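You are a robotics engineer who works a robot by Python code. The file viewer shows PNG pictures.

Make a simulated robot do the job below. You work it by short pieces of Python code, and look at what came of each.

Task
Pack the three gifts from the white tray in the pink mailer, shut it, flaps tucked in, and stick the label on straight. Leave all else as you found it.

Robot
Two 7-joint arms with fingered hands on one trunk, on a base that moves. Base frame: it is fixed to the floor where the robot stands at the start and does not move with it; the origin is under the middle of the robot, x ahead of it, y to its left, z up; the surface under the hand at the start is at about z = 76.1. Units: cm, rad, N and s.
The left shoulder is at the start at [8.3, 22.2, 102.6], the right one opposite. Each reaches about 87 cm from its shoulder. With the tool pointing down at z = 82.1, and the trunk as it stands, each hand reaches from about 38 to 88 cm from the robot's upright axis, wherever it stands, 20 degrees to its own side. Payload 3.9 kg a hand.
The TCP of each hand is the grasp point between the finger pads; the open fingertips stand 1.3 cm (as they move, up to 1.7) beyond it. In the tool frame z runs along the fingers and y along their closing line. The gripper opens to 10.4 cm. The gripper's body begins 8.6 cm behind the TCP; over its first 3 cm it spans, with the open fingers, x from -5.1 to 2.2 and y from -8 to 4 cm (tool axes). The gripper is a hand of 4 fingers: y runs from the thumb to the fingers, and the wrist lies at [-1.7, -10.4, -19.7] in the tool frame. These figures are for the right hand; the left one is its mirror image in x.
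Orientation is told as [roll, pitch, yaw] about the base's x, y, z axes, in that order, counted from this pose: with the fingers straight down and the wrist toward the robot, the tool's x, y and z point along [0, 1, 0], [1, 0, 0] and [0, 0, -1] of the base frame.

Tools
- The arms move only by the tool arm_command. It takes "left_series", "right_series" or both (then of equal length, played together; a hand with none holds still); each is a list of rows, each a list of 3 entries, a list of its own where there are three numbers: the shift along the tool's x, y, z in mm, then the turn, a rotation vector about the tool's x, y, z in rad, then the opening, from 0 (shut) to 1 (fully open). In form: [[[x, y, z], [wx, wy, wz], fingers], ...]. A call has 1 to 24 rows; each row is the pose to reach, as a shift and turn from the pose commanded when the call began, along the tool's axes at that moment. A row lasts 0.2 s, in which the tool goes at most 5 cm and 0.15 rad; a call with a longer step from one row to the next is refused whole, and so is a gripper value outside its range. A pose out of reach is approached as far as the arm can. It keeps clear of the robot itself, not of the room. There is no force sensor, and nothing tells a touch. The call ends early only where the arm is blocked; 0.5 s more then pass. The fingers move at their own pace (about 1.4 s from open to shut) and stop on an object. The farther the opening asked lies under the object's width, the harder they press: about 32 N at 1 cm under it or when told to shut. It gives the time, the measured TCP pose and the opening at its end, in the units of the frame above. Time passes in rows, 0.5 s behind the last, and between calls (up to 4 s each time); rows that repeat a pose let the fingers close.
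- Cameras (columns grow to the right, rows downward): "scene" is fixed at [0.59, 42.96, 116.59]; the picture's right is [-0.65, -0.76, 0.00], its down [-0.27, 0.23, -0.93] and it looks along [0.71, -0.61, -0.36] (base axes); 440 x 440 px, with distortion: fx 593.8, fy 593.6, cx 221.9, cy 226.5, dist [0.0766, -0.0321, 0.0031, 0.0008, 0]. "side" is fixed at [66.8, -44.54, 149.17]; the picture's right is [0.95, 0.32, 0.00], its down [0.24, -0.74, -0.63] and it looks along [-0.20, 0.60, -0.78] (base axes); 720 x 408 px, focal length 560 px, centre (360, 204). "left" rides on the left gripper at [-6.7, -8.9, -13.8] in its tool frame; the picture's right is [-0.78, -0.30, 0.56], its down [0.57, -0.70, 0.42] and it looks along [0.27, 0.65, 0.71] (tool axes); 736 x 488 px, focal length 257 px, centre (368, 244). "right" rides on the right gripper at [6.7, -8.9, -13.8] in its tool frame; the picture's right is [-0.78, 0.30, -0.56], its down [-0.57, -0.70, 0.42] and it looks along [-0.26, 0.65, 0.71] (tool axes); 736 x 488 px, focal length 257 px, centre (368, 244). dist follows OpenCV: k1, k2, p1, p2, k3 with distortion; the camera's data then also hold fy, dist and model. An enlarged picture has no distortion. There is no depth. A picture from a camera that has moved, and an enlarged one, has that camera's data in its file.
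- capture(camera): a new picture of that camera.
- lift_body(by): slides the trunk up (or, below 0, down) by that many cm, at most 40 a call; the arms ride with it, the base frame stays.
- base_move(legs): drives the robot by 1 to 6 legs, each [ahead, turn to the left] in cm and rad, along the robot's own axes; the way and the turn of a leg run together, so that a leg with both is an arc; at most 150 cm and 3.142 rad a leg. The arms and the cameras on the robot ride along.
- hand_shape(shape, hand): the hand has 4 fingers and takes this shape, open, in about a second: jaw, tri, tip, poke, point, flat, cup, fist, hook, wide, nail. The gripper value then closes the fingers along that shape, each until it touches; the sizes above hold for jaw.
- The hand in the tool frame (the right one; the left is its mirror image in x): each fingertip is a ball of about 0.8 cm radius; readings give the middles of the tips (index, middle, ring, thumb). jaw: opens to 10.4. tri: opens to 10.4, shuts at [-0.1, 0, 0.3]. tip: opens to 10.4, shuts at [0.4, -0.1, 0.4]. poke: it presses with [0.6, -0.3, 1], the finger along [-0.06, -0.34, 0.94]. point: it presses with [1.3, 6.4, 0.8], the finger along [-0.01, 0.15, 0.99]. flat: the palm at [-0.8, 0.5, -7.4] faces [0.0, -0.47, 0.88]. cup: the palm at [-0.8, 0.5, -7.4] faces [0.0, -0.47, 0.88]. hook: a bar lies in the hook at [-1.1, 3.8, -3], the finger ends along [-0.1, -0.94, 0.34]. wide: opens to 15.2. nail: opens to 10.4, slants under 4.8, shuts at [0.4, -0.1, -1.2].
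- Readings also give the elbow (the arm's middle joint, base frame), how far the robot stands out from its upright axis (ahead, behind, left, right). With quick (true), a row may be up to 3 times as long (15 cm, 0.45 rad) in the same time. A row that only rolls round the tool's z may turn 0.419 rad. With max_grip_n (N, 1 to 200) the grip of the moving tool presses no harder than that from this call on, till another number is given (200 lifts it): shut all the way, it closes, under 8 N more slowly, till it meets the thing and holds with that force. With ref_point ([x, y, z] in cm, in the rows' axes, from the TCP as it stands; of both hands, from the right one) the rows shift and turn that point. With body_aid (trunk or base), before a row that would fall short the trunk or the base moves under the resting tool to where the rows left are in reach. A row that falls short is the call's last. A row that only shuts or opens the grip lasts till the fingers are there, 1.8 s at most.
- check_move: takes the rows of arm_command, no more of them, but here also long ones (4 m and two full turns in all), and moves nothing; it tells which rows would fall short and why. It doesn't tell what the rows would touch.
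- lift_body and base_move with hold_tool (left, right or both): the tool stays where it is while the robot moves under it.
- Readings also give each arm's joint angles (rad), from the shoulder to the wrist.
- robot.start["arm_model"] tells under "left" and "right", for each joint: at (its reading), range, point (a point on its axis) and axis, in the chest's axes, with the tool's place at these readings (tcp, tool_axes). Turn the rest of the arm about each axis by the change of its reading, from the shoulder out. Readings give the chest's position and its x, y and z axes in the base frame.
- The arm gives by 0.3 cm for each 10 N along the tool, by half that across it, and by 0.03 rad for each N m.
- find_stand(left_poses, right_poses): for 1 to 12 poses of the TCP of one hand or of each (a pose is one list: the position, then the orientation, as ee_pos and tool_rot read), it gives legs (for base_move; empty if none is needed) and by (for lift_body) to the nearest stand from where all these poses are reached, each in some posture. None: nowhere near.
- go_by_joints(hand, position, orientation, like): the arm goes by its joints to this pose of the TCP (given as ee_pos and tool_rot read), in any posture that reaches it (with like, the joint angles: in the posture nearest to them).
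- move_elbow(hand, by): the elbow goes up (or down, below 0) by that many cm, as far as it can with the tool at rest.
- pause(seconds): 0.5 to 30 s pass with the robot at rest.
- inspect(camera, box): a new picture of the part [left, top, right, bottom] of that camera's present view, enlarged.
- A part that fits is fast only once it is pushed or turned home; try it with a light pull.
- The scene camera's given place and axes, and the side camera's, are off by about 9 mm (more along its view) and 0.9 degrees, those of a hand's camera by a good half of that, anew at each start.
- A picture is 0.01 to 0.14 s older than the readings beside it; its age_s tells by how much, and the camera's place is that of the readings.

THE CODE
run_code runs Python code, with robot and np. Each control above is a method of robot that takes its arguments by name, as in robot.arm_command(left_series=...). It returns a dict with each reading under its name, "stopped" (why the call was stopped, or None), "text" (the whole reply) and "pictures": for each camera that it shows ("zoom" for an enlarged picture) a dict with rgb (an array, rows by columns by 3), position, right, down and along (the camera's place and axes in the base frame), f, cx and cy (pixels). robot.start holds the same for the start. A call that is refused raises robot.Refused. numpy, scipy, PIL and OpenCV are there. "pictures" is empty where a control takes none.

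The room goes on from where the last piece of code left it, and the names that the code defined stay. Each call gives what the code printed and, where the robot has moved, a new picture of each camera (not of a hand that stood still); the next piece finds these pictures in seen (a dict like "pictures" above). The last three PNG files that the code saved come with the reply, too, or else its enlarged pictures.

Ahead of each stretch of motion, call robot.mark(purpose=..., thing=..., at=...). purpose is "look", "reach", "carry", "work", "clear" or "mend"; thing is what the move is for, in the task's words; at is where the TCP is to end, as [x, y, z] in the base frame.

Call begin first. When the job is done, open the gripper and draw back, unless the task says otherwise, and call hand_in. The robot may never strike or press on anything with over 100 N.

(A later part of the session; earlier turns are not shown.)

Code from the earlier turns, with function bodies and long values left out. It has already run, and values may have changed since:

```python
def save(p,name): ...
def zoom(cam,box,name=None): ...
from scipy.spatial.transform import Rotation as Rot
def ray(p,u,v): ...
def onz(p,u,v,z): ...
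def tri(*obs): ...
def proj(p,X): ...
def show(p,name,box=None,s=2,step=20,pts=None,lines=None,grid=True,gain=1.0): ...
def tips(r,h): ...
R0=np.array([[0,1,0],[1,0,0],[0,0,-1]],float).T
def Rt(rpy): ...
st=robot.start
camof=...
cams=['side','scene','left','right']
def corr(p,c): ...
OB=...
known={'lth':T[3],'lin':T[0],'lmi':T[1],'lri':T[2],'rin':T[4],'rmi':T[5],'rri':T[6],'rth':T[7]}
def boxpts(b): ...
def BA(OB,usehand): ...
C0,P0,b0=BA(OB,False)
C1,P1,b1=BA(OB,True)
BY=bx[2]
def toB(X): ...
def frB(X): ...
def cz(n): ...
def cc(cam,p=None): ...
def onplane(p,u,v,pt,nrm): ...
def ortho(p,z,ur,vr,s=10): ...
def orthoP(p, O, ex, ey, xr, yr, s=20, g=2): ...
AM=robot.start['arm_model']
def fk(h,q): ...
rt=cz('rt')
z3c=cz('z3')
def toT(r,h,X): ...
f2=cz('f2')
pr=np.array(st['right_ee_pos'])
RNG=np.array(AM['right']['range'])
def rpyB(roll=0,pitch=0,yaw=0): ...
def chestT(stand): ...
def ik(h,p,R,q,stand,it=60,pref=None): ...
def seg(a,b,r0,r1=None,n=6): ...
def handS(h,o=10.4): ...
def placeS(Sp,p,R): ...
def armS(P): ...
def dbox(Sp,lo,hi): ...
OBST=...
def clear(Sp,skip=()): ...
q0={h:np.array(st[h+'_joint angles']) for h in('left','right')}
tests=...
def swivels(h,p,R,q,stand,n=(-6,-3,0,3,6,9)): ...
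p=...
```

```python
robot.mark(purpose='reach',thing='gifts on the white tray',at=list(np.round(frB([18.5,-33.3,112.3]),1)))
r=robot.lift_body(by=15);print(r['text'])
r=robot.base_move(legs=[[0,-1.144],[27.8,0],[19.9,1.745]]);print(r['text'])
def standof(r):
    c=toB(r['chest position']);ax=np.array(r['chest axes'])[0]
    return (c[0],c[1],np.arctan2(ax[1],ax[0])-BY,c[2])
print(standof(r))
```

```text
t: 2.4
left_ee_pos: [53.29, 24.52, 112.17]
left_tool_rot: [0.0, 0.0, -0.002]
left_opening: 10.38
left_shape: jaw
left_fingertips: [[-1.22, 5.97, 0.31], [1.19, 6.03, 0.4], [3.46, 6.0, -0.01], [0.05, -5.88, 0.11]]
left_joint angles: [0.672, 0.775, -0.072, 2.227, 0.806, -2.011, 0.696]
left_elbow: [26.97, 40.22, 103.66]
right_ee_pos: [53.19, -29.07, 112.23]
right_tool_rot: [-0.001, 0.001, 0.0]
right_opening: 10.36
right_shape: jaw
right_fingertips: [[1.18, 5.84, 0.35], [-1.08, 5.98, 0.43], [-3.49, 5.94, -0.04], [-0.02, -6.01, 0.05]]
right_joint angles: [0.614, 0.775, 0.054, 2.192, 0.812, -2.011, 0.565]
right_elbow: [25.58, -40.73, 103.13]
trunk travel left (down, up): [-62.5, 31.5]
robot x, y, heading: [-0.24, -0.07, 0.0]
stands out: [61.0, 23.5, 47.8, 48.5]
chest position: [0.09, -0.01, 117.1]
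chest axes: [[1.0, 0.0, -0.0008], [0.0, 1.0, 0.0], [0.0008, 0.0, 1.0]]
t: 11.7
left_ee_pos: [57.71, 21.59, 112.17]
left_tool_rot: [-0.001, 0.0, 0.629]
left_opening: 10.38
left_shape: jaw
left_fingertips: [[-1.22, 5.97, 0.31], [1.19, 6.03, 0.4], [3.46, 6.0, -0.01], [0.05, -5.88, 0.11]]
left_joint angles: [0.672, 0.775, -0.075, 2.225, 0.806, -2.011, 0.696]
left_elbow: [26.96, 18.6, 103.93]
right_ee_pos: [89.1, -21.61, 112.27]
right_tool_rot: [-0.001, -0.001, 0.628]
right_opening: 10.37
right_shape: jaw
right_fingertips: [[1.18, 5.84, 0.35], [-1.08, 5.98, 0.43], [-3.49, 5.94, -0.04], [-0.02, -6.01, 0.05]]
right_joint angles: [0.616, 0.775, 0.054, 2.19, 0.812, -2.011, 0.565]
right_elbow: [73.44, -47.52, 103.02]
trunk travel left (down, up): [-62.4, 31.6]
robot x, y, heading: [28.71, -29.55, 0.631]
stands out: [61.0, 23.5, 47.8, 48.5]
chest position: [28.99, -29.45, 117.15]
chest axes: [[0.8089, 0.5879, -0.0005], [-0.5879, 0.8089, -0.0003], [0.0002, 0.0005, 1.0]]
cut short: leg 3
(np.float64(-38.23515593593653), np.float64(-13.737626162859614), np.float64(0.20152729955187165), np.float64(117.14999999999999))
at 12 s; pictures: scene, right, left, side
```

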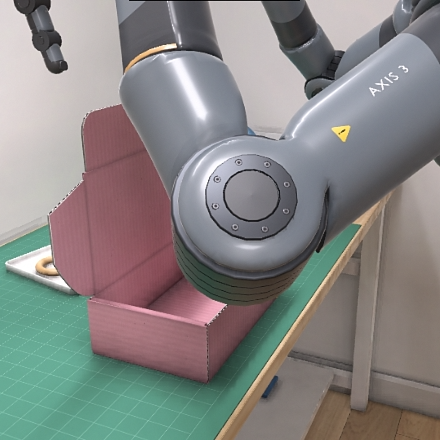

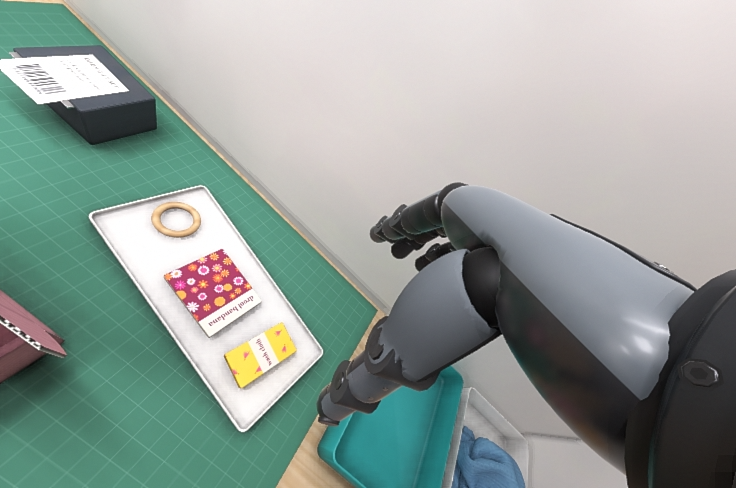

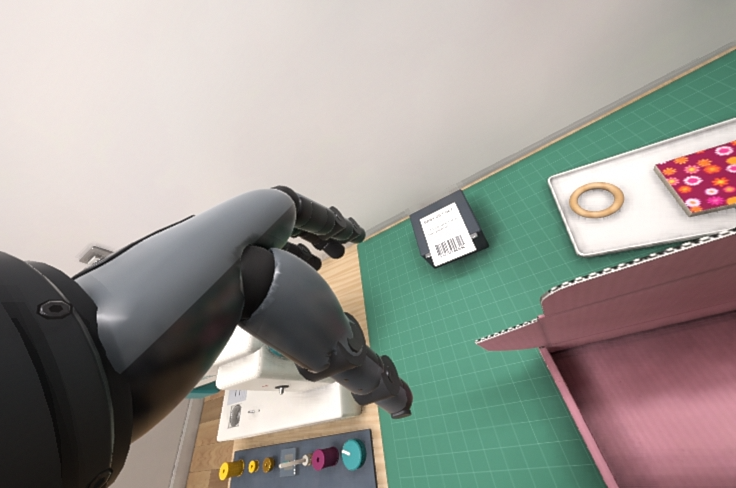

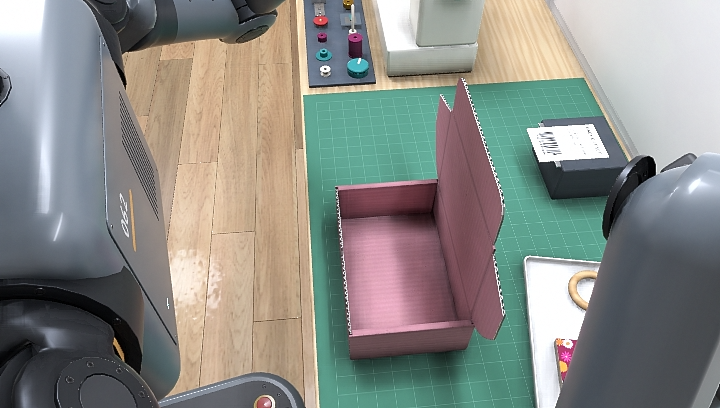

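```python
print(r['stopped'],r.keys())
last=r
p=zoom('right',[80,170,340,440],'rt2');camof['rt2']='right'
ortho(cz('rt2'),78.05,(12,38),(-40,0),27).save('a.png')
p=zoom('left',[380,120,736,400],'lt2');camof['lt2']='left'
show(cz('lt2'),'b.png',s=1.5,step=50,pts=[(P0[n]+P1[n])/2 for n in P0 if n not in known])
p=zoom('scene',[200,280,440,440]);show(p,'c.png',s=1.5,grid=False)
```

```text
None dict_keys(['stopped', 'text', 't', 'left_ee_pos', 'left_tool_rot', 'left_opening', 'left_shape', 'left_fingertips', 'left_joint angles', 'left_elbow', 'right_ee_pos', 'right_tool_rot', 'right_opening', 'right_shape', 'right_fingertips', 'right_joint angles', 'right_elbow', 'trunk travel left (down, up)', 'robot x, y, heading', 'stands out', 'chest position', 'chest axes', 'cut short', 'pictures'])
at 12 s; pictures: a.png, b.png, c.png
```

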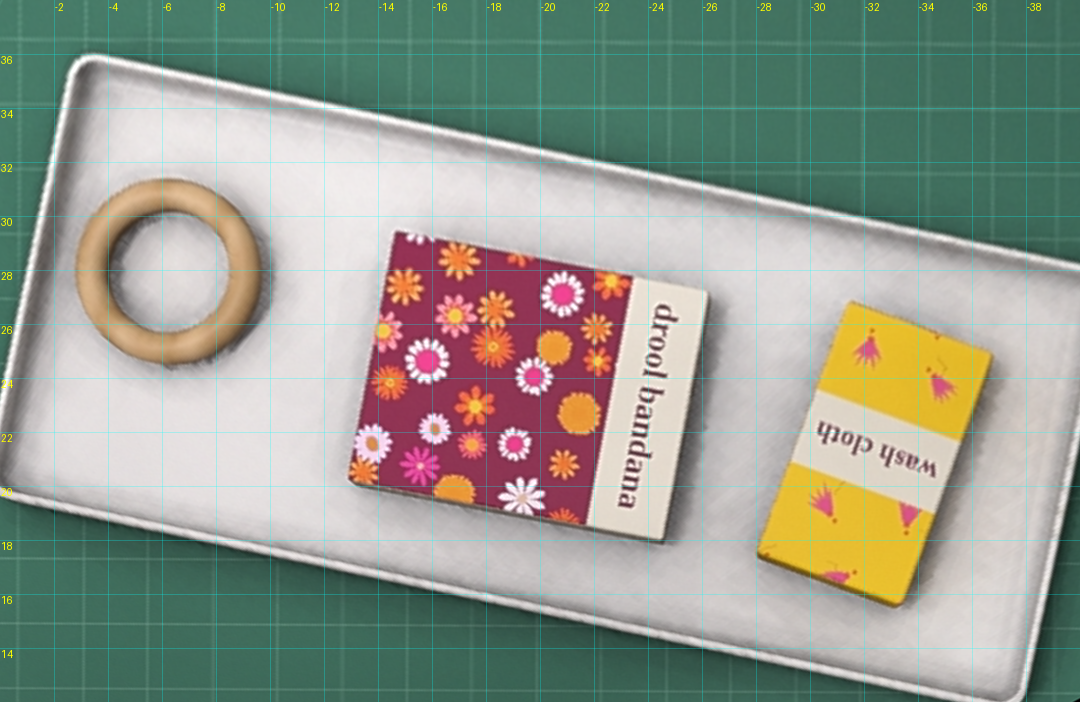

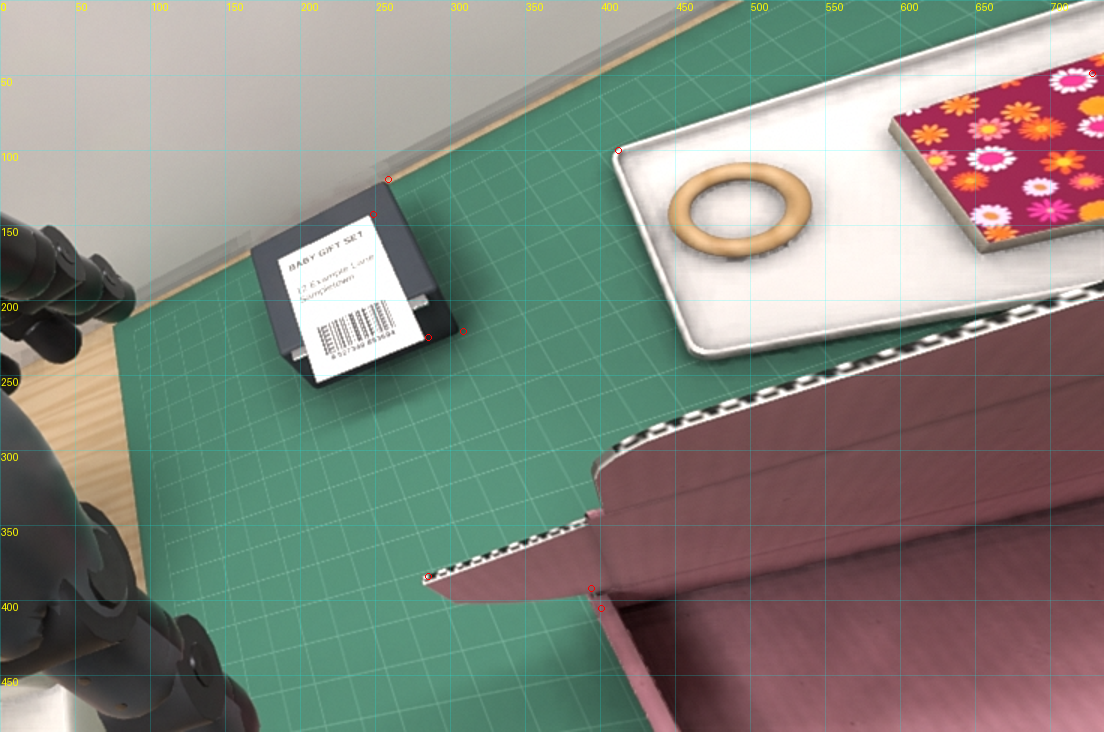

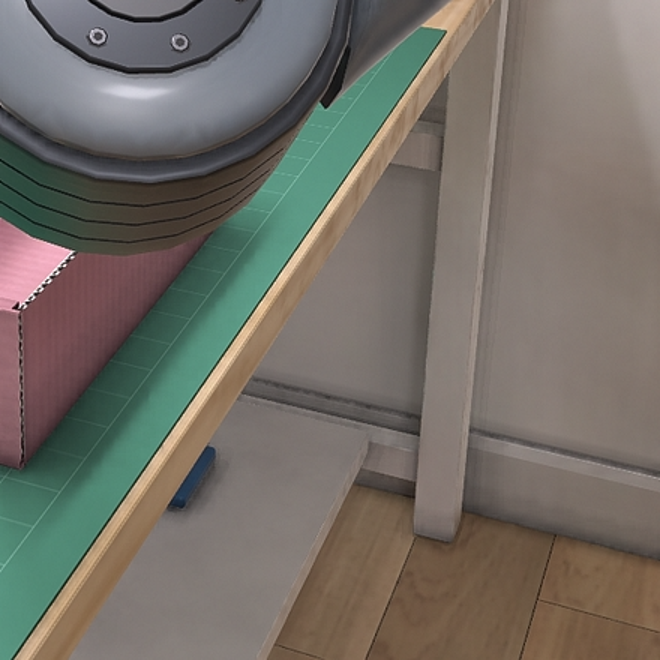

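```python
def o2p(n,x,y,z=78.05):
    q=proj(cz('rt2'),frB([38-y/27,-x/27,z]))[0];return ('rt2',n,q[0],q[1])
OB2=OB+[o2p('daisy',522,496),o2p('sun',579,413),o2p('pinkfl',563,294),o2p('bFL',395,231),o2p('bNL',349,480),o2p('bNR',664,540),o2p('bFR',710,293),o2p('ring',168,271),
 o2p('yFL',850,301),o2p('yFR',993,353),o2p('yNL',758,551),o2p('YNRt',901,603),
 ('rt','bNR',324,244),('rt','bFR',367,133),('rt','yFL',460,179),('rt','yFR',547,247),('rt','yNL',397,279),
 ('lt2','pinkfl',715,53),('lt2','LabNR',282,227),('lt2','LabFR',246,143),('lt2','LabNL',210,255),('lt2','LabFL',185,173),('lt2','DspNRb',308,223),('lt2','bFL',594,79),('lt2','bNL',657,162),('lt2','ring',493,139),('lt2','WL',282,386),
 ('z3','bNL',321,239),('z3','bFL',492,251),('z3','ring',411,126),('z2','LabNL',192,121),('z2','LabFL',401,108)]
import io,contextlib
with contextlib.redirect_stdout(io.StringIO()): C0,P0,b0=BA(OB2,False)
C1,P1,b1=BA(OB2,True)
CAL={c:(C0[c]+C1[c])/2 for c in cams};bx=(b0+b1)/2;print(bx,b0)
BO=np.array([bx[0],bx[1],0]); BY=bx[2]; RB=Rot.from_euler('z',BY).as_matrix()
PB={n:toB((P0[n]+P1[n])/2) for n in P0 if n not in known}
for n in PB: print(n,PB[n],P1[n]-P0[n])
```

```text
left trayFL [-0.24 -0.05]
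lt2 LabNR [ 0.12 -0.1 ]
f2 rth [-0.03 -0.13]
rf rth [ 0.11 -0.12]
lf lin [ 0.08 -0.24]
lf lth [-0.23 -0.49]
cost 44.068658145513034
side [ 0.42  0.41 -0.17] [-0.48 -0.35 -0.32]
scene [ 0.01 -0.24 -0.4 ] [ 0.52 -0.06  0.38]
left [ 0.08 -0.23  0.1 ] [ 0.37  0.11 -0.38]
right [ 0.14 -0.47  0.71] [-0.05 -0.82 -0.2 ]
box [58.03 -1.16  0.43 16.06 24.95  7.39 76.16] 24.650710358932628
FLt [45.53  6.83 83.55]
FLb [45.53  6.83 76.16]
FRt [ 55.94 -15.85  83.55]
FRb [ 55.94 -15.85  76.16]
BLt [60.13 13.53 83.55]
BLb [60.13 13.53 76.16]
BRt [70.54 -9.15 83.55]
BRb [70.54 -9.15 76.16]
DspFRt [88.28 26.01 83.27]
DspNRb [78.26 21.62 76.19]
LabFL [82.06 34.13 83.3 ]
LabFR [85.06 26.88 83.49]
LabNL [71.5  29.68 83.07]
LabNR [74.47 22.3  83.43]
WL [57.95 18.27 96.  ]
WR [ 72.57 -13.97  96.  ]
YNRt [ 86.21 -24.98  77.91]
bFL [90.93 -1.99 77.5 ]
bFR [ 93.76 -13.68  77.57]
bNL [81.82 -4.25 77.4 ]
bNR [ 84.66 -15.98  77.73]
daisy [ 83.91 -10.51  77.73]
pinkfl [91.41 -8.77 77.73]
ring [86.11  5.26 76.97]
sun [ 87.62 -11.17  77.73]
trayFL [91.99 11.6  77.32]
trayNR [ 84.46 -30.58  77.54]
yFL [ 95.56 -18.56  77.91]
yFR [ 96.03 -24.22  77.9 ]
yNL [ 85.72 -19.37  77.96]
[57.99 -1.12  0.43 16.05 24.95  7.38 76.16] [57.94 -1.07  0.43 16.05 24.96  7.37 76.16]
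FLt [-8.03 12.48 83.54] [ 0.09 -0.1   0.02]
FLb [-8.03 12.48 76.16] [ 0.09 -0.1   0.  ]
FRt [ -8.03 -12.48  83.54] [ 0.1  -0.09  0.02]
FRb [ -8.03 -12.48  76.16] [ 0.1  -0.09  0.  ]
BLt [ 8.03 12.48 83.54] [ 0.09 -0.09  0.02]
BLb [ 8.03 12.48 76.16] [ 0.09 -0.09  0.  ]
BRt [  8.03 -12.48  83.54] [ 0.1  -0.08  0.02]
BRb [  8.03 -12.48  76.16] [ 0.1  -0.08  0.  ]
DspFRt [38.81 12.07 83.27] [ 0.08 -0.06 -0.01]
DspNRb [27.88 12.25 76.19] [ 0.08 -0.05 -0.  ]
LabFL [36.54 22.03 83.31] [ 0.08 -0.02 -0.02]
LabFR [36.25 14.21 83.5 ] [ 0.08 -0.05 -0.01]
LabNL [25.09 22.38 83.08] [ 0.08 -0.02 -0.02]
LabNR [24.72 14.45 83.43] [ 0.08 -0.05  0.01]
WL [ 8.01 17.69 95.97] [ 0.11 -0.06  0.05]
WR [  7.87 -17.7   95.98] [ 0.1  -0.08  0.04]
YNRt [ 15.66 -33.39  77.92] [ 0.14 -0.08 -0.01]
bFL [ 29.53 -14.49  77.52] [ 0.12 -0.04 -0.03]
bFR [ 27.22 -26.28  77.6 ] [ 0.15 -0.05 -0.06]
bNL [ 20.31 -12.74  77.41] [ 0.11 -0.05 -0.02]
bNR [ 18.   -24.58  77.74] [ 0.13 -0.06 -0.03]
daisy [ 19.61 -19.29  77.74] [ 0.12 -0.06 -0.03]
pinkfl [ 27.14 -20.83  77.75] [ 0.13 -0.05 -0.04]
ring [28.18 -5.89 76.98] [ 0.1  -0.04 -0.03]
sun [ 22.7  -21.44  77.74] [ 0.13 -0.05 -0.04]
trayFL [36.17 -2.57 77.34] [ 0.1  -0.04 -0.04]
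trayNR [ 11.74 -37.75  77.55] [ 0.15 -0.09 -0.01]
yFL [ 26.81 -31.46  77.93] [ 0.17 -0.05 -0.06]
yFR [ 24.88 -36.79  77.93] [ 0.18 -0.07 -0.05]
yNL [ 17.55 -28.1   77.97] [ 0.14 -0.07 -0.03]
at 12 s; pictures: none, as the robot has not moved
```

```python
from scipy.interpolate import PchipInterpolator, CubicSpline
from scipy.spatial.transform import RotationSpline
def poseB(r,h): return toB(r[h+'_ee_pos']),RB.T@Rt(r[h+'_tool_rot'])
CMD={}
def sync(r,hs=('left','right')):
    for h in hs:
        p,R=poseB(r,h);CMD[h]=[p,R,CMD[h][2] if h in CMD else 1.0]
sync(last)
def tipsB(r,h): return toB(tips(r,h))
def dense(h,W,start=None,n=400):
    W=[tuple(start or CMD[h])]+list(W)
    P=np.array([w[0] for w in W],float);Rs=Rot.from_matrix([w[1] for w in W]);G=np.array([w[2] for w in W],float)
    d=np.maximum(np.maximum(np.linalg.norm(np.diff(P,axis=0),axis=1)/4.5,(Rs[1:]*Rs[:-1].inv()).magnitude()/.14),np.abs(np.diff(G))/.15)+1e-3
    s=np.r_[0,np.cumsum(d)];t=np.linspace(0,s[-1],n)
    Q=Rs.as_quat()
    for i in range(1,len(Q)):
        if Q[i]@Q[i-1]<0:Q[i]*=-1
    return PchipInterpolator(s,P)(t),Rot.from_quat(PchipInterpolator(s,Q)(t)),PchipInterpolator(s,G)(t)
def timed(h,W,v=4.4,w=.138,N=None,ease=(2.,2.5),start=None):
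    P,Rs,G=dense(h,W,start)
    c=np.maximum(np.maximum(np.linalg.norm(np.diff(P,axis=0),axis=1)/v,(Rs[1:]*Rs[:-1].inv()).magnitude()/w),np.abs(np.diff(G))/.15)+1e-9
    c=np.r_[0,np.cumsum(c)];L=c[-1]
    def prof(N):
        t=np.arange(N)+.5;u=np.minimum(1,np.minimum(t/max(ease[0],1e-6),(N-t)/max(ease[1],1e-6)));return u
    if N is None:
        N=1
        while prof(N).sum()<L:N+=1
    u=np.cumsum(prof(N));u=u/u[-1]*L;f=np.interp(u,c,np.arange(len(c)))
    from scipy.spatial.transform import Slerp
    Ri=Slerp(np.arange(len(c)),Rs)(f).as_matrix()
    return [(np.array([np.interp(a,np.arange(len(c)),P[:,j]) for j in range(3)]),Ri[k],float(np.interp(a,np.arange(len(c)),G))) for k,a in enumerate(f)]
def rowsof(h,path):
    p0,Rr,_=CMD[h]
    return [[list(map(float,(p-p0)@Rr*10)),list(map(float,Rot.from_matrix(Rr.T@R).as_rotvec())),float(np.clip(g,0,1))] for p,R,g in path]
def sim(h,path,skip=(),every=1,q=None,stand=None,verbose=True,omin=0):
    q=np.array(last[h+'_joint angles']) if q is None else q;stand=stand or standof(last)
    for k,(p,R,g) in enumerate(path):
        q,e,P=ik(h,p,R,q,stand,60)
        if verbose and (k%every==0 or k==len(path)-1): 
            a=clear(armS(P),skip);b=clear(placeS(handS(h,max(omin,g*10.4)),p,R),skip)
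            print(k,p,'e%.2f'%e,q,'elb',P[3].round(0),a[0],a[1],'|',b[0],b[1])
    return q
def go(left=None,right=None,**kw):
    global last
    paths={h:list(p) for h,p in(('left',left),('right',right)) if p};N=max(map(len,paths.values()))
    for h in paths: paths[h]+=[paths[h][-1]]*(N-len(paths[h]))
    for i in range(0,N,24):
        r=robot.arm_command(**{h+'_series':rowsof(h,paths[h][i:i+24]) for h in paths},**kw);last=r
        for h in paths: CMD[h]=list(paths[h][i:i+24][-1])
        extra=[k for k in r if k not in st]
        bad=r['stopped'] or any(np.linalg.norm(poseB(r,h)[0]-CMD[h][0])>1.0 for h in paths)
        if extra: print({k:r[k] for k in extra})
        if bad: print('STOP',r['text']);break
    rep(paths.keys());return not bad
def rep(hs=('left','right')):
    r=last
    for h in hs:
        p,R=poseB(r,h);print('t',r['t'],h,'tcp',p,'err',p-CMD[h][0],np.degrees(Rot.from_matrix(R@CMD[h][1].T).as_rotvec()),'open',r[h+'_opening'],'q',r[h+'_joint angles'],'elbow',toB(r[h+'_elbow']))
        print('  tipsT',r[h+'_fingertips'],'\n  tipsB',tipsB(r,h).round(2).tolist())
    print('  stand',np.round(standof(r),3))
def mark(purpose,thing,p): robot.mark(purpose=purpose,thing=thing,at=[float(a) for a in np.round(frB(p),1)])
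Rc=rpyB(0,0,70);pc=np.array([21.22,-32.44,0])+0.8*Rc[:,0]
path=timed('right',[(pc+[0,0,88],Rc,.74),(pc+[0,0,82.5],Rc,.74)])
sim('right',path,every=3)
print(robot.check_move(right_series=rowsof('right',path))['text'])
mark('reach','wash cloth',pc+[0,0,82.5]);go(right=path)
```

```text
0 [ 19.76 -31.62 111.97] e0.00 [ 0.6   0.77  0.06  2.19  0.82 -1.99  0.53] elb [ -6. -49. 103.] table 20.7 | wings 20.9
3 [ 20.01 -31.81 108.07] e0.00 [ 0.49  0.74  0.14  2.15  0.98 -1.86  0.19] elb [ -8. -49. 101.] table 18.5 | wings 20.5
6 [ 20.28 -32.02 101.46] e0.00 [ 0.38  0.71  0.16  2.05  1.15 -1.76 -0.24] elb [-10. -49.  99.] table 16.4 | wings 16.7
9 [ 20.47 -32.16  89.78] e0.00 [ 0.26  0.65  0.08  1.89  1.17 -1.62 -0.65] elb [-13. -49.  96.] table 13.8 | table 12.4
12 [ 20.47 -32.17  82.5 ] e0.00 [ 0.19  0.6   0.02  1.8   1.11 -1.49 -0.77] elb [-15. -48.  94.] table 12.4 | table 5.2
every row is in reach
right fingertips at the last pose, as now bent (base frame): [[88.2, -16.1, 82.3], [90.5, -15.8, 82.2], [92.9, -15.6, 82.6], [90.4, -27.9, 82.5]]
{"right joints allow a turn about the tool's z of": [2.967, -2.793]}
t 14.9 right tcp [ 20.22 -32.04  82.59] err [-0.25  0.13  0.09] [ 0.13  0.2  -0.1 ] open 7.92 q [0.175, 0.768, -0.084, 1.826, 1.237, -1.361, -0.705] elbow [-15.2  -52.06  97.28]
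  tipsT [[1.1, 4.54, 0.54], [-1.11, 4.73, 0.37], [-3.39, 4.57, 0.02], [-0.02, -4.7, 0.3]] 
  tipsB [[20.74, -27.4, 82.06], [22.89, -27.98, 82.22], [24.97, -28.91, 82.56], [18.62, -36.46, 82.29]]
  stand [-38.09 -13.62   0.2  117.04]
at 15 s; pictures: scene, right, side
```

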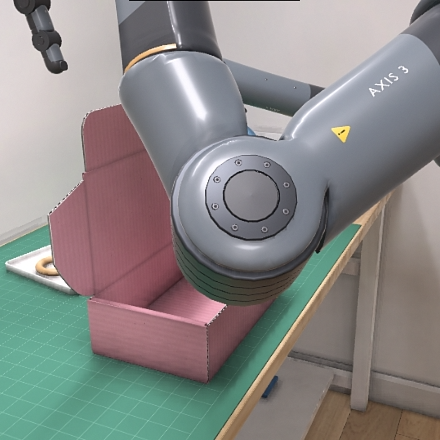

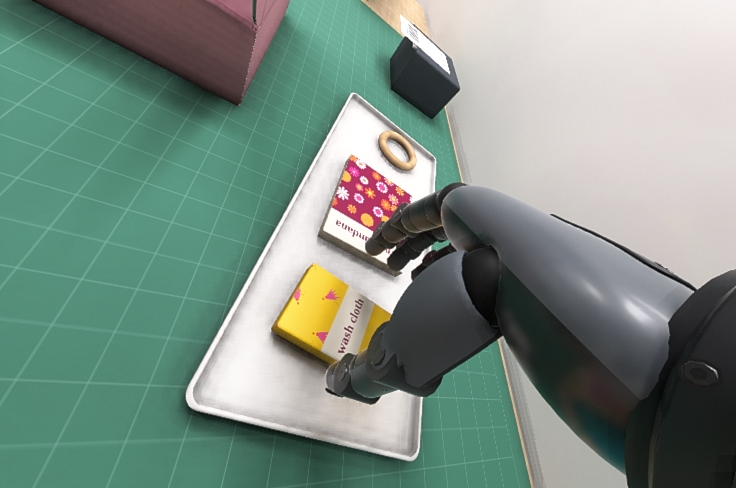

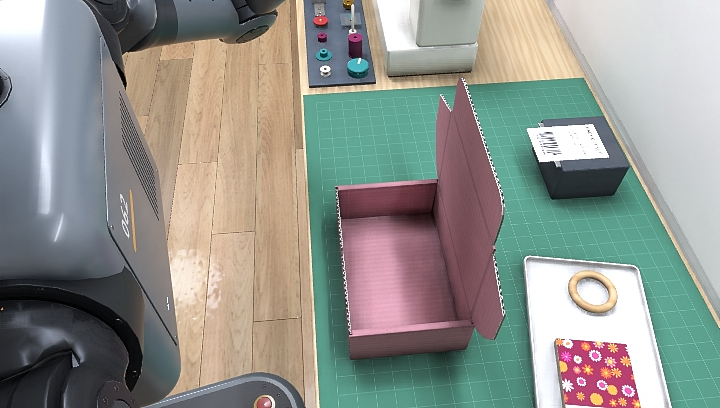

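```python
p=cc('right')
ortho(p,77.9,(10,36),(-42,-8),30).save('a.png')
show(p,'b.png',[180,60,520,470],2.4,pts=frB(np.array([PB[n] for n in('yFL','yFR','yNL','YNRt','bNR','bFR','bNL','bFL','ring','BRb','BRt','LabNL','LabNR')])),grid=False)
```

```text
at 15 s; pictures: a.png, b.png
```

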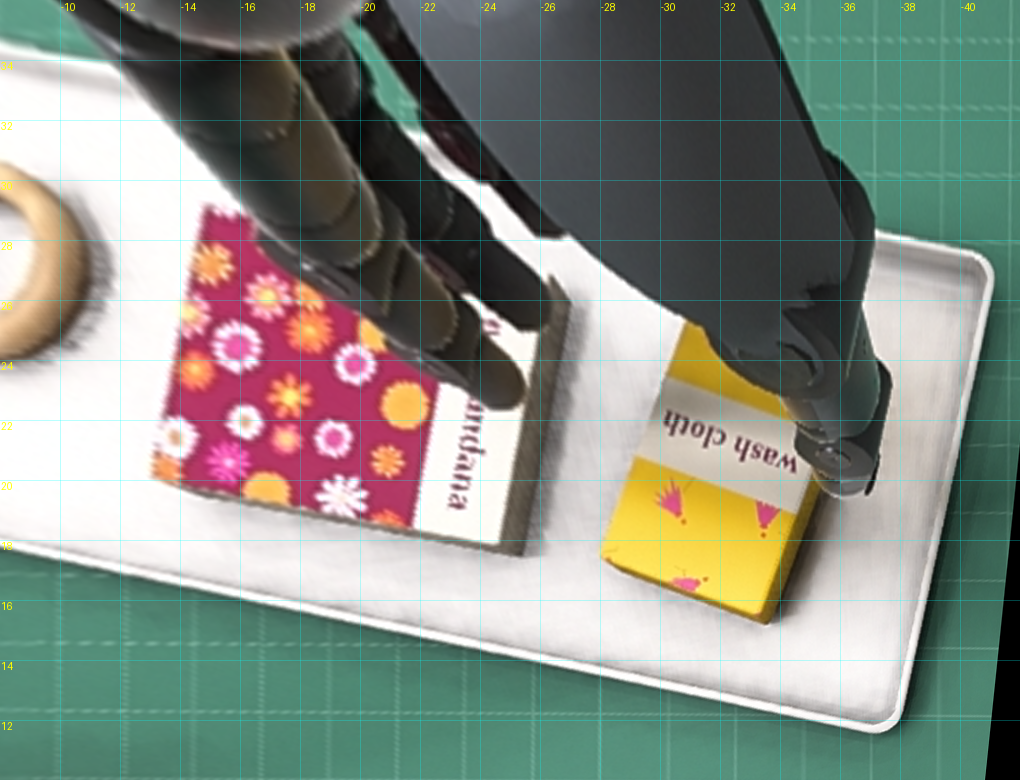

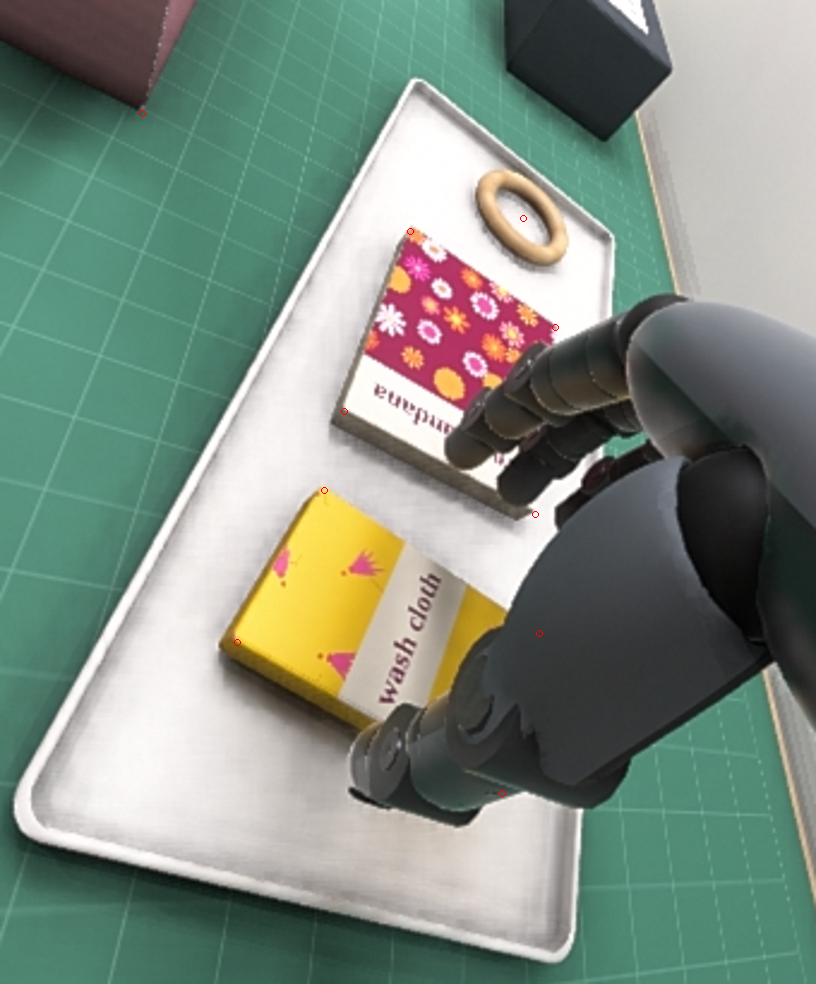

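```python
pg=pc+[0,0,77.82]
path=timed('right',[(pg,Rc,.74)],v=2.0,ease=(1,2))+[(pg,Rc,.74),(pg,Rc,.3)]
mark('reach','wash cloth',pg);go(right=path,max_grip_n=10)
```

```text
{"right joints allow a turn about the tool's z of": [3.316, -2.618]}
t 17.0 right tcp [ 20.28 -32.22  77.99] err [-0.19 -0.05  0.17] [ 0.09  0.09 -0.1 ] open 5.28 q [0.161, 0.73, -0.134, 1.737, 1.206, -1.285, -0.784] elbow [-15.84 -50.84  95.95]
  tipsT [[1.02, 3.32, 0.45], [-1.11, 3.35, 0.42], [-3.19, 3.17, 0.03], [0.01, -3.67, 0.32]] 
  tipsB [[20.46, -28.75, 77.55], [22.47, -29.45, 77.57], [24.36, -30.34, 77.96], [19.01, -35.66, 77.67]]
  stand [-38.1  -13.62   0.2  117.04]
at 17 s; pictures: scene, right, side
```

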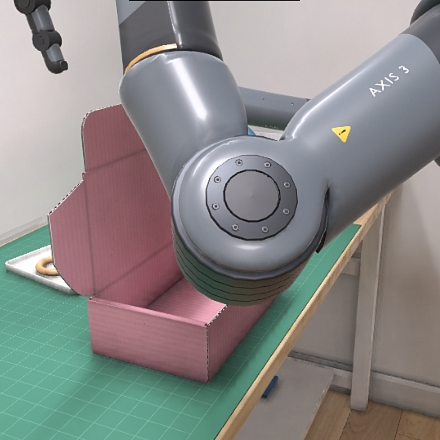

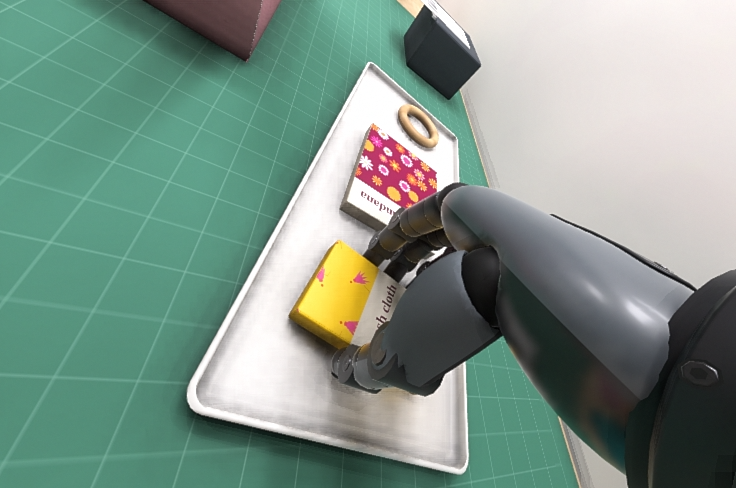

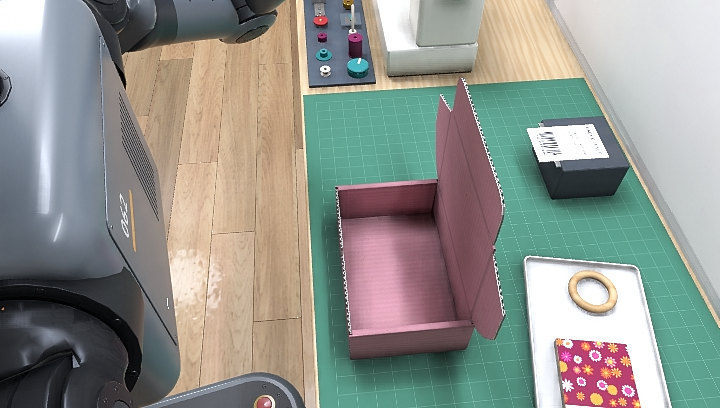

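```python
R90=rpyB(0,0,90)
W=[(pg+[-.3,0,4],Rc,.3),([9,-30.5,87.5],rpyB(0,0,78),.3),([0,-22,88.5],rpyB(0,0,86),.3),([-.2,-9,88],R90,.3),([-.2,-5.7,85],R90,.3)]
path=timed('right',W)
sim('right',path,every=2,omin=5.4)
print(robot.check_move(right_series=rowsof('right',path))['text'])
```

```text
0 [ 20.45 -32.17  78.83] e0.00 [ 0.17  0.74 -0.13  1.75  1.21 -1.3  -0.77] elb [-16. -51.  96.] table 14.3 | table 1.5
2 [ 17.41 -31.9   84.63] e0.00 [ 0.1   0.8  -0.04  1.96  1.27 -1.4  -0.67] elb [-17. -53.  97.] table 15.5 | table 7.3
4 [  9.91 -30.73  87.32] e0.00 [-0.08  0.83  0.06  2.24  1.33 -1.46 -0.63] elb [-22. -55.  97.] table 17.1 | wings 8.1
6 [  2.98 -26.87  88.24] e0.00 [-0.2   0.82  0.03  2.47  1.29 -1.46 -0.57] elb [-25. -55.  97.] wings 18.0 | wings 4.7
8 [ -0.07 -19.77  88.49] e2.90 [-0.    0.82 -0.24  2.47  1.22 -1.46 -0.43] elb [-20. -54.  97.] wings 12.0 | wings 2.7
10 [ -0.19 -11.7   88.21] e0.00 [ 0.15  0.68 -0.52  2.46  0.98 -1.46 -0.29] elb [-17. -49.  94.] lid 7.9 | lid 2.8
12 [-0.2  -6.2  85.64] e0.00 [ 0.25  0.57 -0.7   2.33  0.84 -1.4  -0.24] elb [-15. -45.  93.] lid 3.4 | wr 1.6
13 [-0.2 -5.7 85. ] e0.00 [ 0.26  0.56 -0.72  2.31  0.82 -1.39 -0.24] elb [-15. -45.  93.] lid 3.1 | wr 1.5
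every row is in reach
right fingertips at the last pose, as now bent (base frame): [[57.8, -3.9, 84.7], [59.7, -3.0, 84.7], [61.7, -2.3, 85.0], [61.6, -9.8, 84.8]]
at 17 s; pictures: scene, side
```

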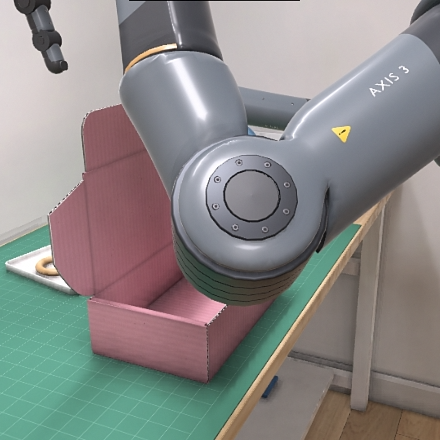

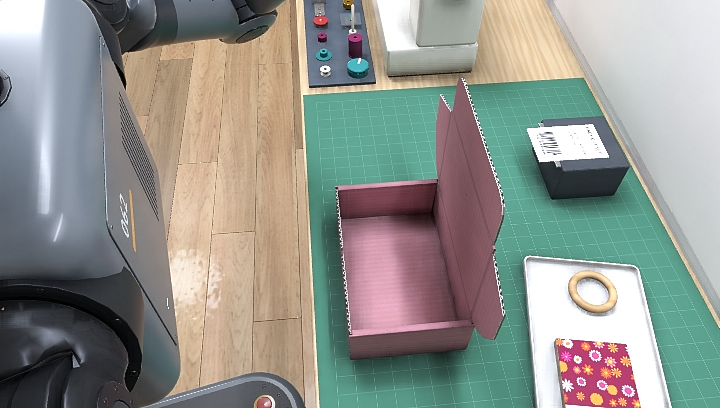

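```python
mark('carry','wash cloth',[-.2,-5.7,85])
r=robot.lift_body(by=10);last=r
for h in CMD: CMD[h][0]=CMD[h][0]+[0,0,10]
rep()
W=[([9,-30.5,88.3],rpyB(0,0,78),.3),([0,-22,88.5],rpyB(0,0,86),.3),([-.2,-9,88],R90,.3),([-.2,-5.7,85],R90,.3)]
path=timed('right',W)
sim('right',path,every=2,omin=5.4)
if last['right_opening']>4.8: go(right=path)
```

```text
t 18.7 left tcp [  9.1   20.75 122.03] err [-0.11 -0.   -0.14] [-0.02  0.11  0.  ] open 10.38 q [0.67, 0.773, -0.075, 2.229, 0.805, -2.011, 0.696] elbow [-20.27  30.79 113.91]
  tipsT [[-1.22, 5.97, 0.31], [1.19, 6.03, 0.4], [3.46, 6.0, -0.01], [0.05, -5.88, 0.11]] 
  tipsB [[15.19, 20.74, 121.71], [14.78, 23.11, 121.62], [14.3, 25.33, 122.02], [3.33, 19.64, 121.93]]
t 18.7 right tcp [ 20.52 -32.22  87.81] err [ 0.05 -0.05 -0.01] [ 0.08  0.22 -0.1 ] open 5.15 q [0.162, 0.714, -0.126, 1.731, 1.194, -1.293, -0.789] elbow [-15.93 -51.05 105.69]
  tipsT [[1.02, 3.32, 0.45], [-1.02, 3.2, 0.4], [-3.18, 3.21, -0.06], [0.01, -3.67, 0.32]] 
  tipsB [[20.7, -28.75, 87.36], [22.58, -29.56, 87.41], [24.61, -30.3, 87.86], [19.25, -35.66, 87.49]]
  stand [-38.13 -13.72   0.2  127.02]
0 [ 19.39 -32.15  87.87] e0.00 [ 0.13  0.72 -0.12  1.77  1.2  -1.3  -0.79] elb [-17. -51. 106.] wings 23.4 | table 10.5
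2 [ 11.94 -31.23  88.2 ] e0.00 [-0.08  0.75 -0.08  2.03  1.2  -1.31 -0.79] elb [-22. -53. 105.] wings 21.6 | wings 9.2
4 [  4.13 -27.87  88.42] e0.00 [-0.25  0.75 -0.12  2.27  1.14 -1.31 -0.77] elb [-27. -54. 106.] wings 18.8 | wings 5.6
6 [ -0.04 -20.77  88.5 ] e0.00 [-0.22  0.7  -0.34  2.37  0.97 -1.3  -0.66] elb [-27. -52. 104.] wings 13.8 | wings 2.9
8 [ -0.19 -12.17  88.24] e0.00 [-0.02  0.57 -0.58  2.28  0.8  -1.32 -0.53] elb [-22. -48. 102.] lid 8.3 | wings 2.8
10 [-0.2  -6.23 85.68] e0.00 [ 0.08  0.45 -0.73  2.12  0.69 -1.27 -0.48] elb [-20. -44. 100.] lid 3.4 | wr 1.6
11 [-0.2 -5.7 85. ] e0.00 [ 0.08  0.43 -0.74  2.1   0.68 -1.25 -0.48] elb [-20. -43. 100.] lid 3.1 | wr 1.5
{"right joints allow a turn about the tool's z of": [1.396, -3.491]}
t 21.5 right tcp [-0.3  -5.68 85.2 ] err [-0.1   0.02  0.2 ] [0.06 0.17 0.3 ] open 5.15 q [0.084, 0.436, -0.744, 2.098, 0.684, -1.257, -0.482] elbow [-20.1  -43.29 100.6 ]
  tipsT [[1.02, 3.32, 0.45], [-1.02, 3.2, 0.4], [-3.18, 3.21, -0.06], [0.01, -3.67, 0.32]] 
  tipsB [[-1.34, -2.37, 84.76], [0.7, -2.48, 84.8], [2.86, -2.46, 85.25], [-0.3, -9.35, 84.88]]
  stand [-38.15 -13.72   0.2  127.03]
at 22 s; pictures: scene, right, left, side
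```

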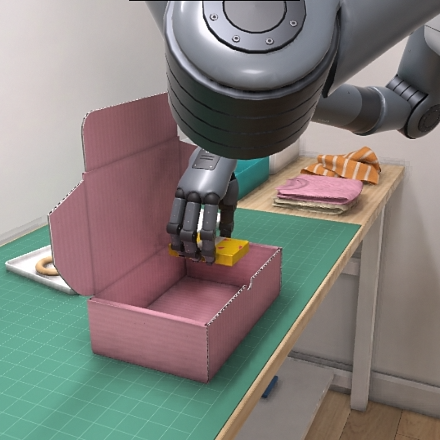

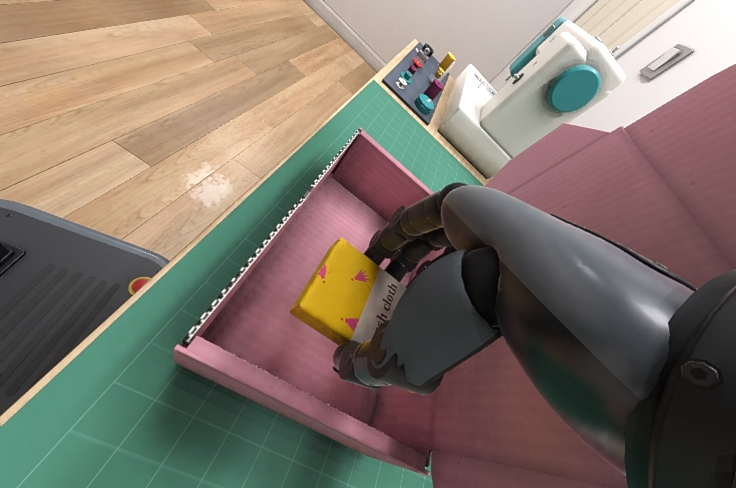

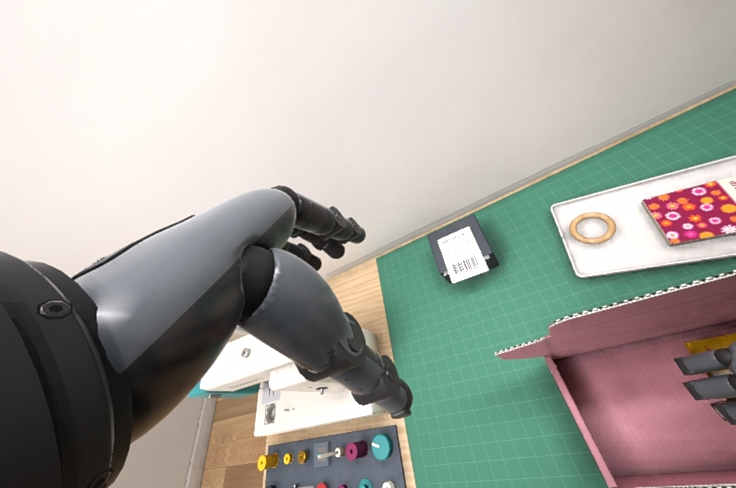

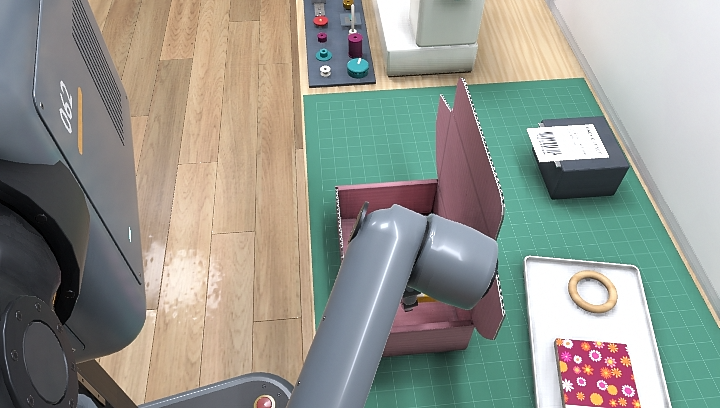

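```python
def jointsB(h,r=None):
    r=r or last;t,Rc_=chestT(standof(r));x,Rx,P,A=fk(h,np.array(r[h+'_joint angles']));return P@Rc_.T+t,A@Rc_.T
P,A=jointsB('right');print(P,A)
p=zoom('side',[330,180,530,340]);p=cc('side',p)
def circ(c,a,r):
    b=np.cross(a,[0.3,0.2,1]);b/=np.linalg.norm(b);d=np.cross(a,b);t=np.linspace(0,2*np.pi,40)
    return frB(c+r*(np.outer(np.cos(t),b)+np.outer(np.sin(t),d)))
show(p,'a.png',s=1.5,step=50,pts=frB(P[5:]),lines=[circ(P[5]+A[5]*k,A[5],4.) for k in(-5,-3,0,3,5)])
```

```text
[[-28.27 -27.39 127.04]
 [-26.74 -34.17 127.04]
 [-25.3  -37.61 119.2 ]
 [-20.17 -43.36 100.25]
 [-14.08 -33.83 100.4 ]
 [  1.51 -16.11 104.65]
 [  1.47 -12.81 100.26]] [[ 0.19 -0.94  0.3 ]
 [-0.97 -0.22 -0.08]
 [ 0.16 -0.4  -0.9 ]
 [ 0.78 -0.51  0.36]
 [ 0.44  0.86  0.26]
 [ 0.89 -0.37 -0.28]
 [-0.01  0.6  -0.8 ]]
at 22 s; pictures: a.png
```

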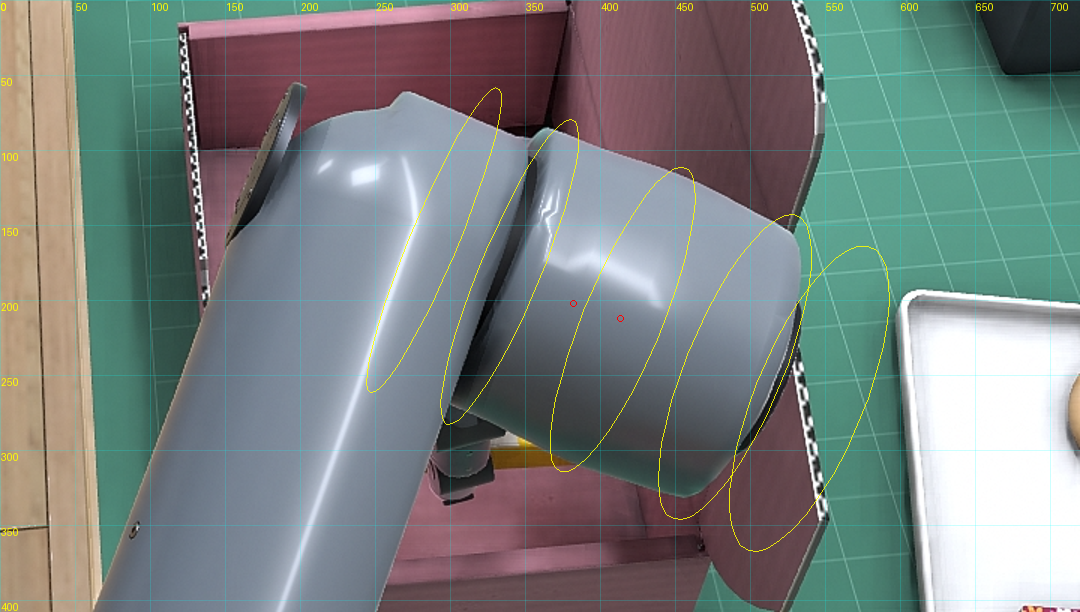

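```python
def armS(P,A=None,h='right'):
    if A is None: return np.vstack([seg(P[1],P[3],6,6),seg(P[3],P[5],5.8,4.8,12)])
    a=A[5]*(1 if h=='right' else -1)
    return np.vstack([seg(P[1],P[3],6,6),seg(P[3],P[4],6,5,3),seg(P[4]-2*a,P[5]-6.3*a,4.2,3.9,12),seg(P[5]-6*a,P[5]+1*a,4.3,4.3,4)])
def sim(h,path,skip=(),every=1,q=None,stand=None,verbose=True,omin=0):
    q=np.array(last[h+'_joint angles']) if q is None else q;stand=stand or standof(last);Rc_=chestT(stand)[1]
    for k,(p,R,g) in enumerate(path):
        q,e,P=ik(h,p,R,q,stand,60)
        if verbose and (k%every==0 or k==len(path)-1): 
            a=clear(armS(P,fk(h,q)[3]@Rc_.T,h),skip);b=clear(placeS(handS(h,max(omin,g*10.4)),p,R),skip)
            print(k,p,'e%.2f'%e,q,'elb',P[3].round(0),a[0],a[1],'|',b[0],b[1])
    return q
pp=np.array([-.2,-5.7,78.0])
path=timed('right',[(pp,R90,.3)],v=2.2,ease=(1,2.5))+[(pp,R90,.3),(pp,R90,.62)]
mark('carry','wash cloth',pp);go(right=path)
```

```text
{"right joints allow a turn about the tool's z of": [1.047, -3.665]}
t 24.1 right tcp [-0.29 -5.73 78.02] err [-0.09 -0.03  0.02] [0.11 0.06 0.3 ] open 6.58 q [0.051, 0.41, -0.78, 1.918, 0.668, -1.096, -0.592] elbow [-21.45 -42.88 100.16]
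  tipsT [[1.06, 3.92, 0.5], [-1.12, 3.94, 0.36], [-3.34, 4.04, 0.03], [-0.02, -4.23, 0.32]] 
  tipsB [[-1.37, -1.82, 77.53], [0.81, -1.79, 77.67], [3.03, -1.68, 77.99], [-0.25, -9.96, 77.69]]
  stand [-38.16 -13.72   0.2  126.97]
at 24 s; pictures: scene, right, side
```

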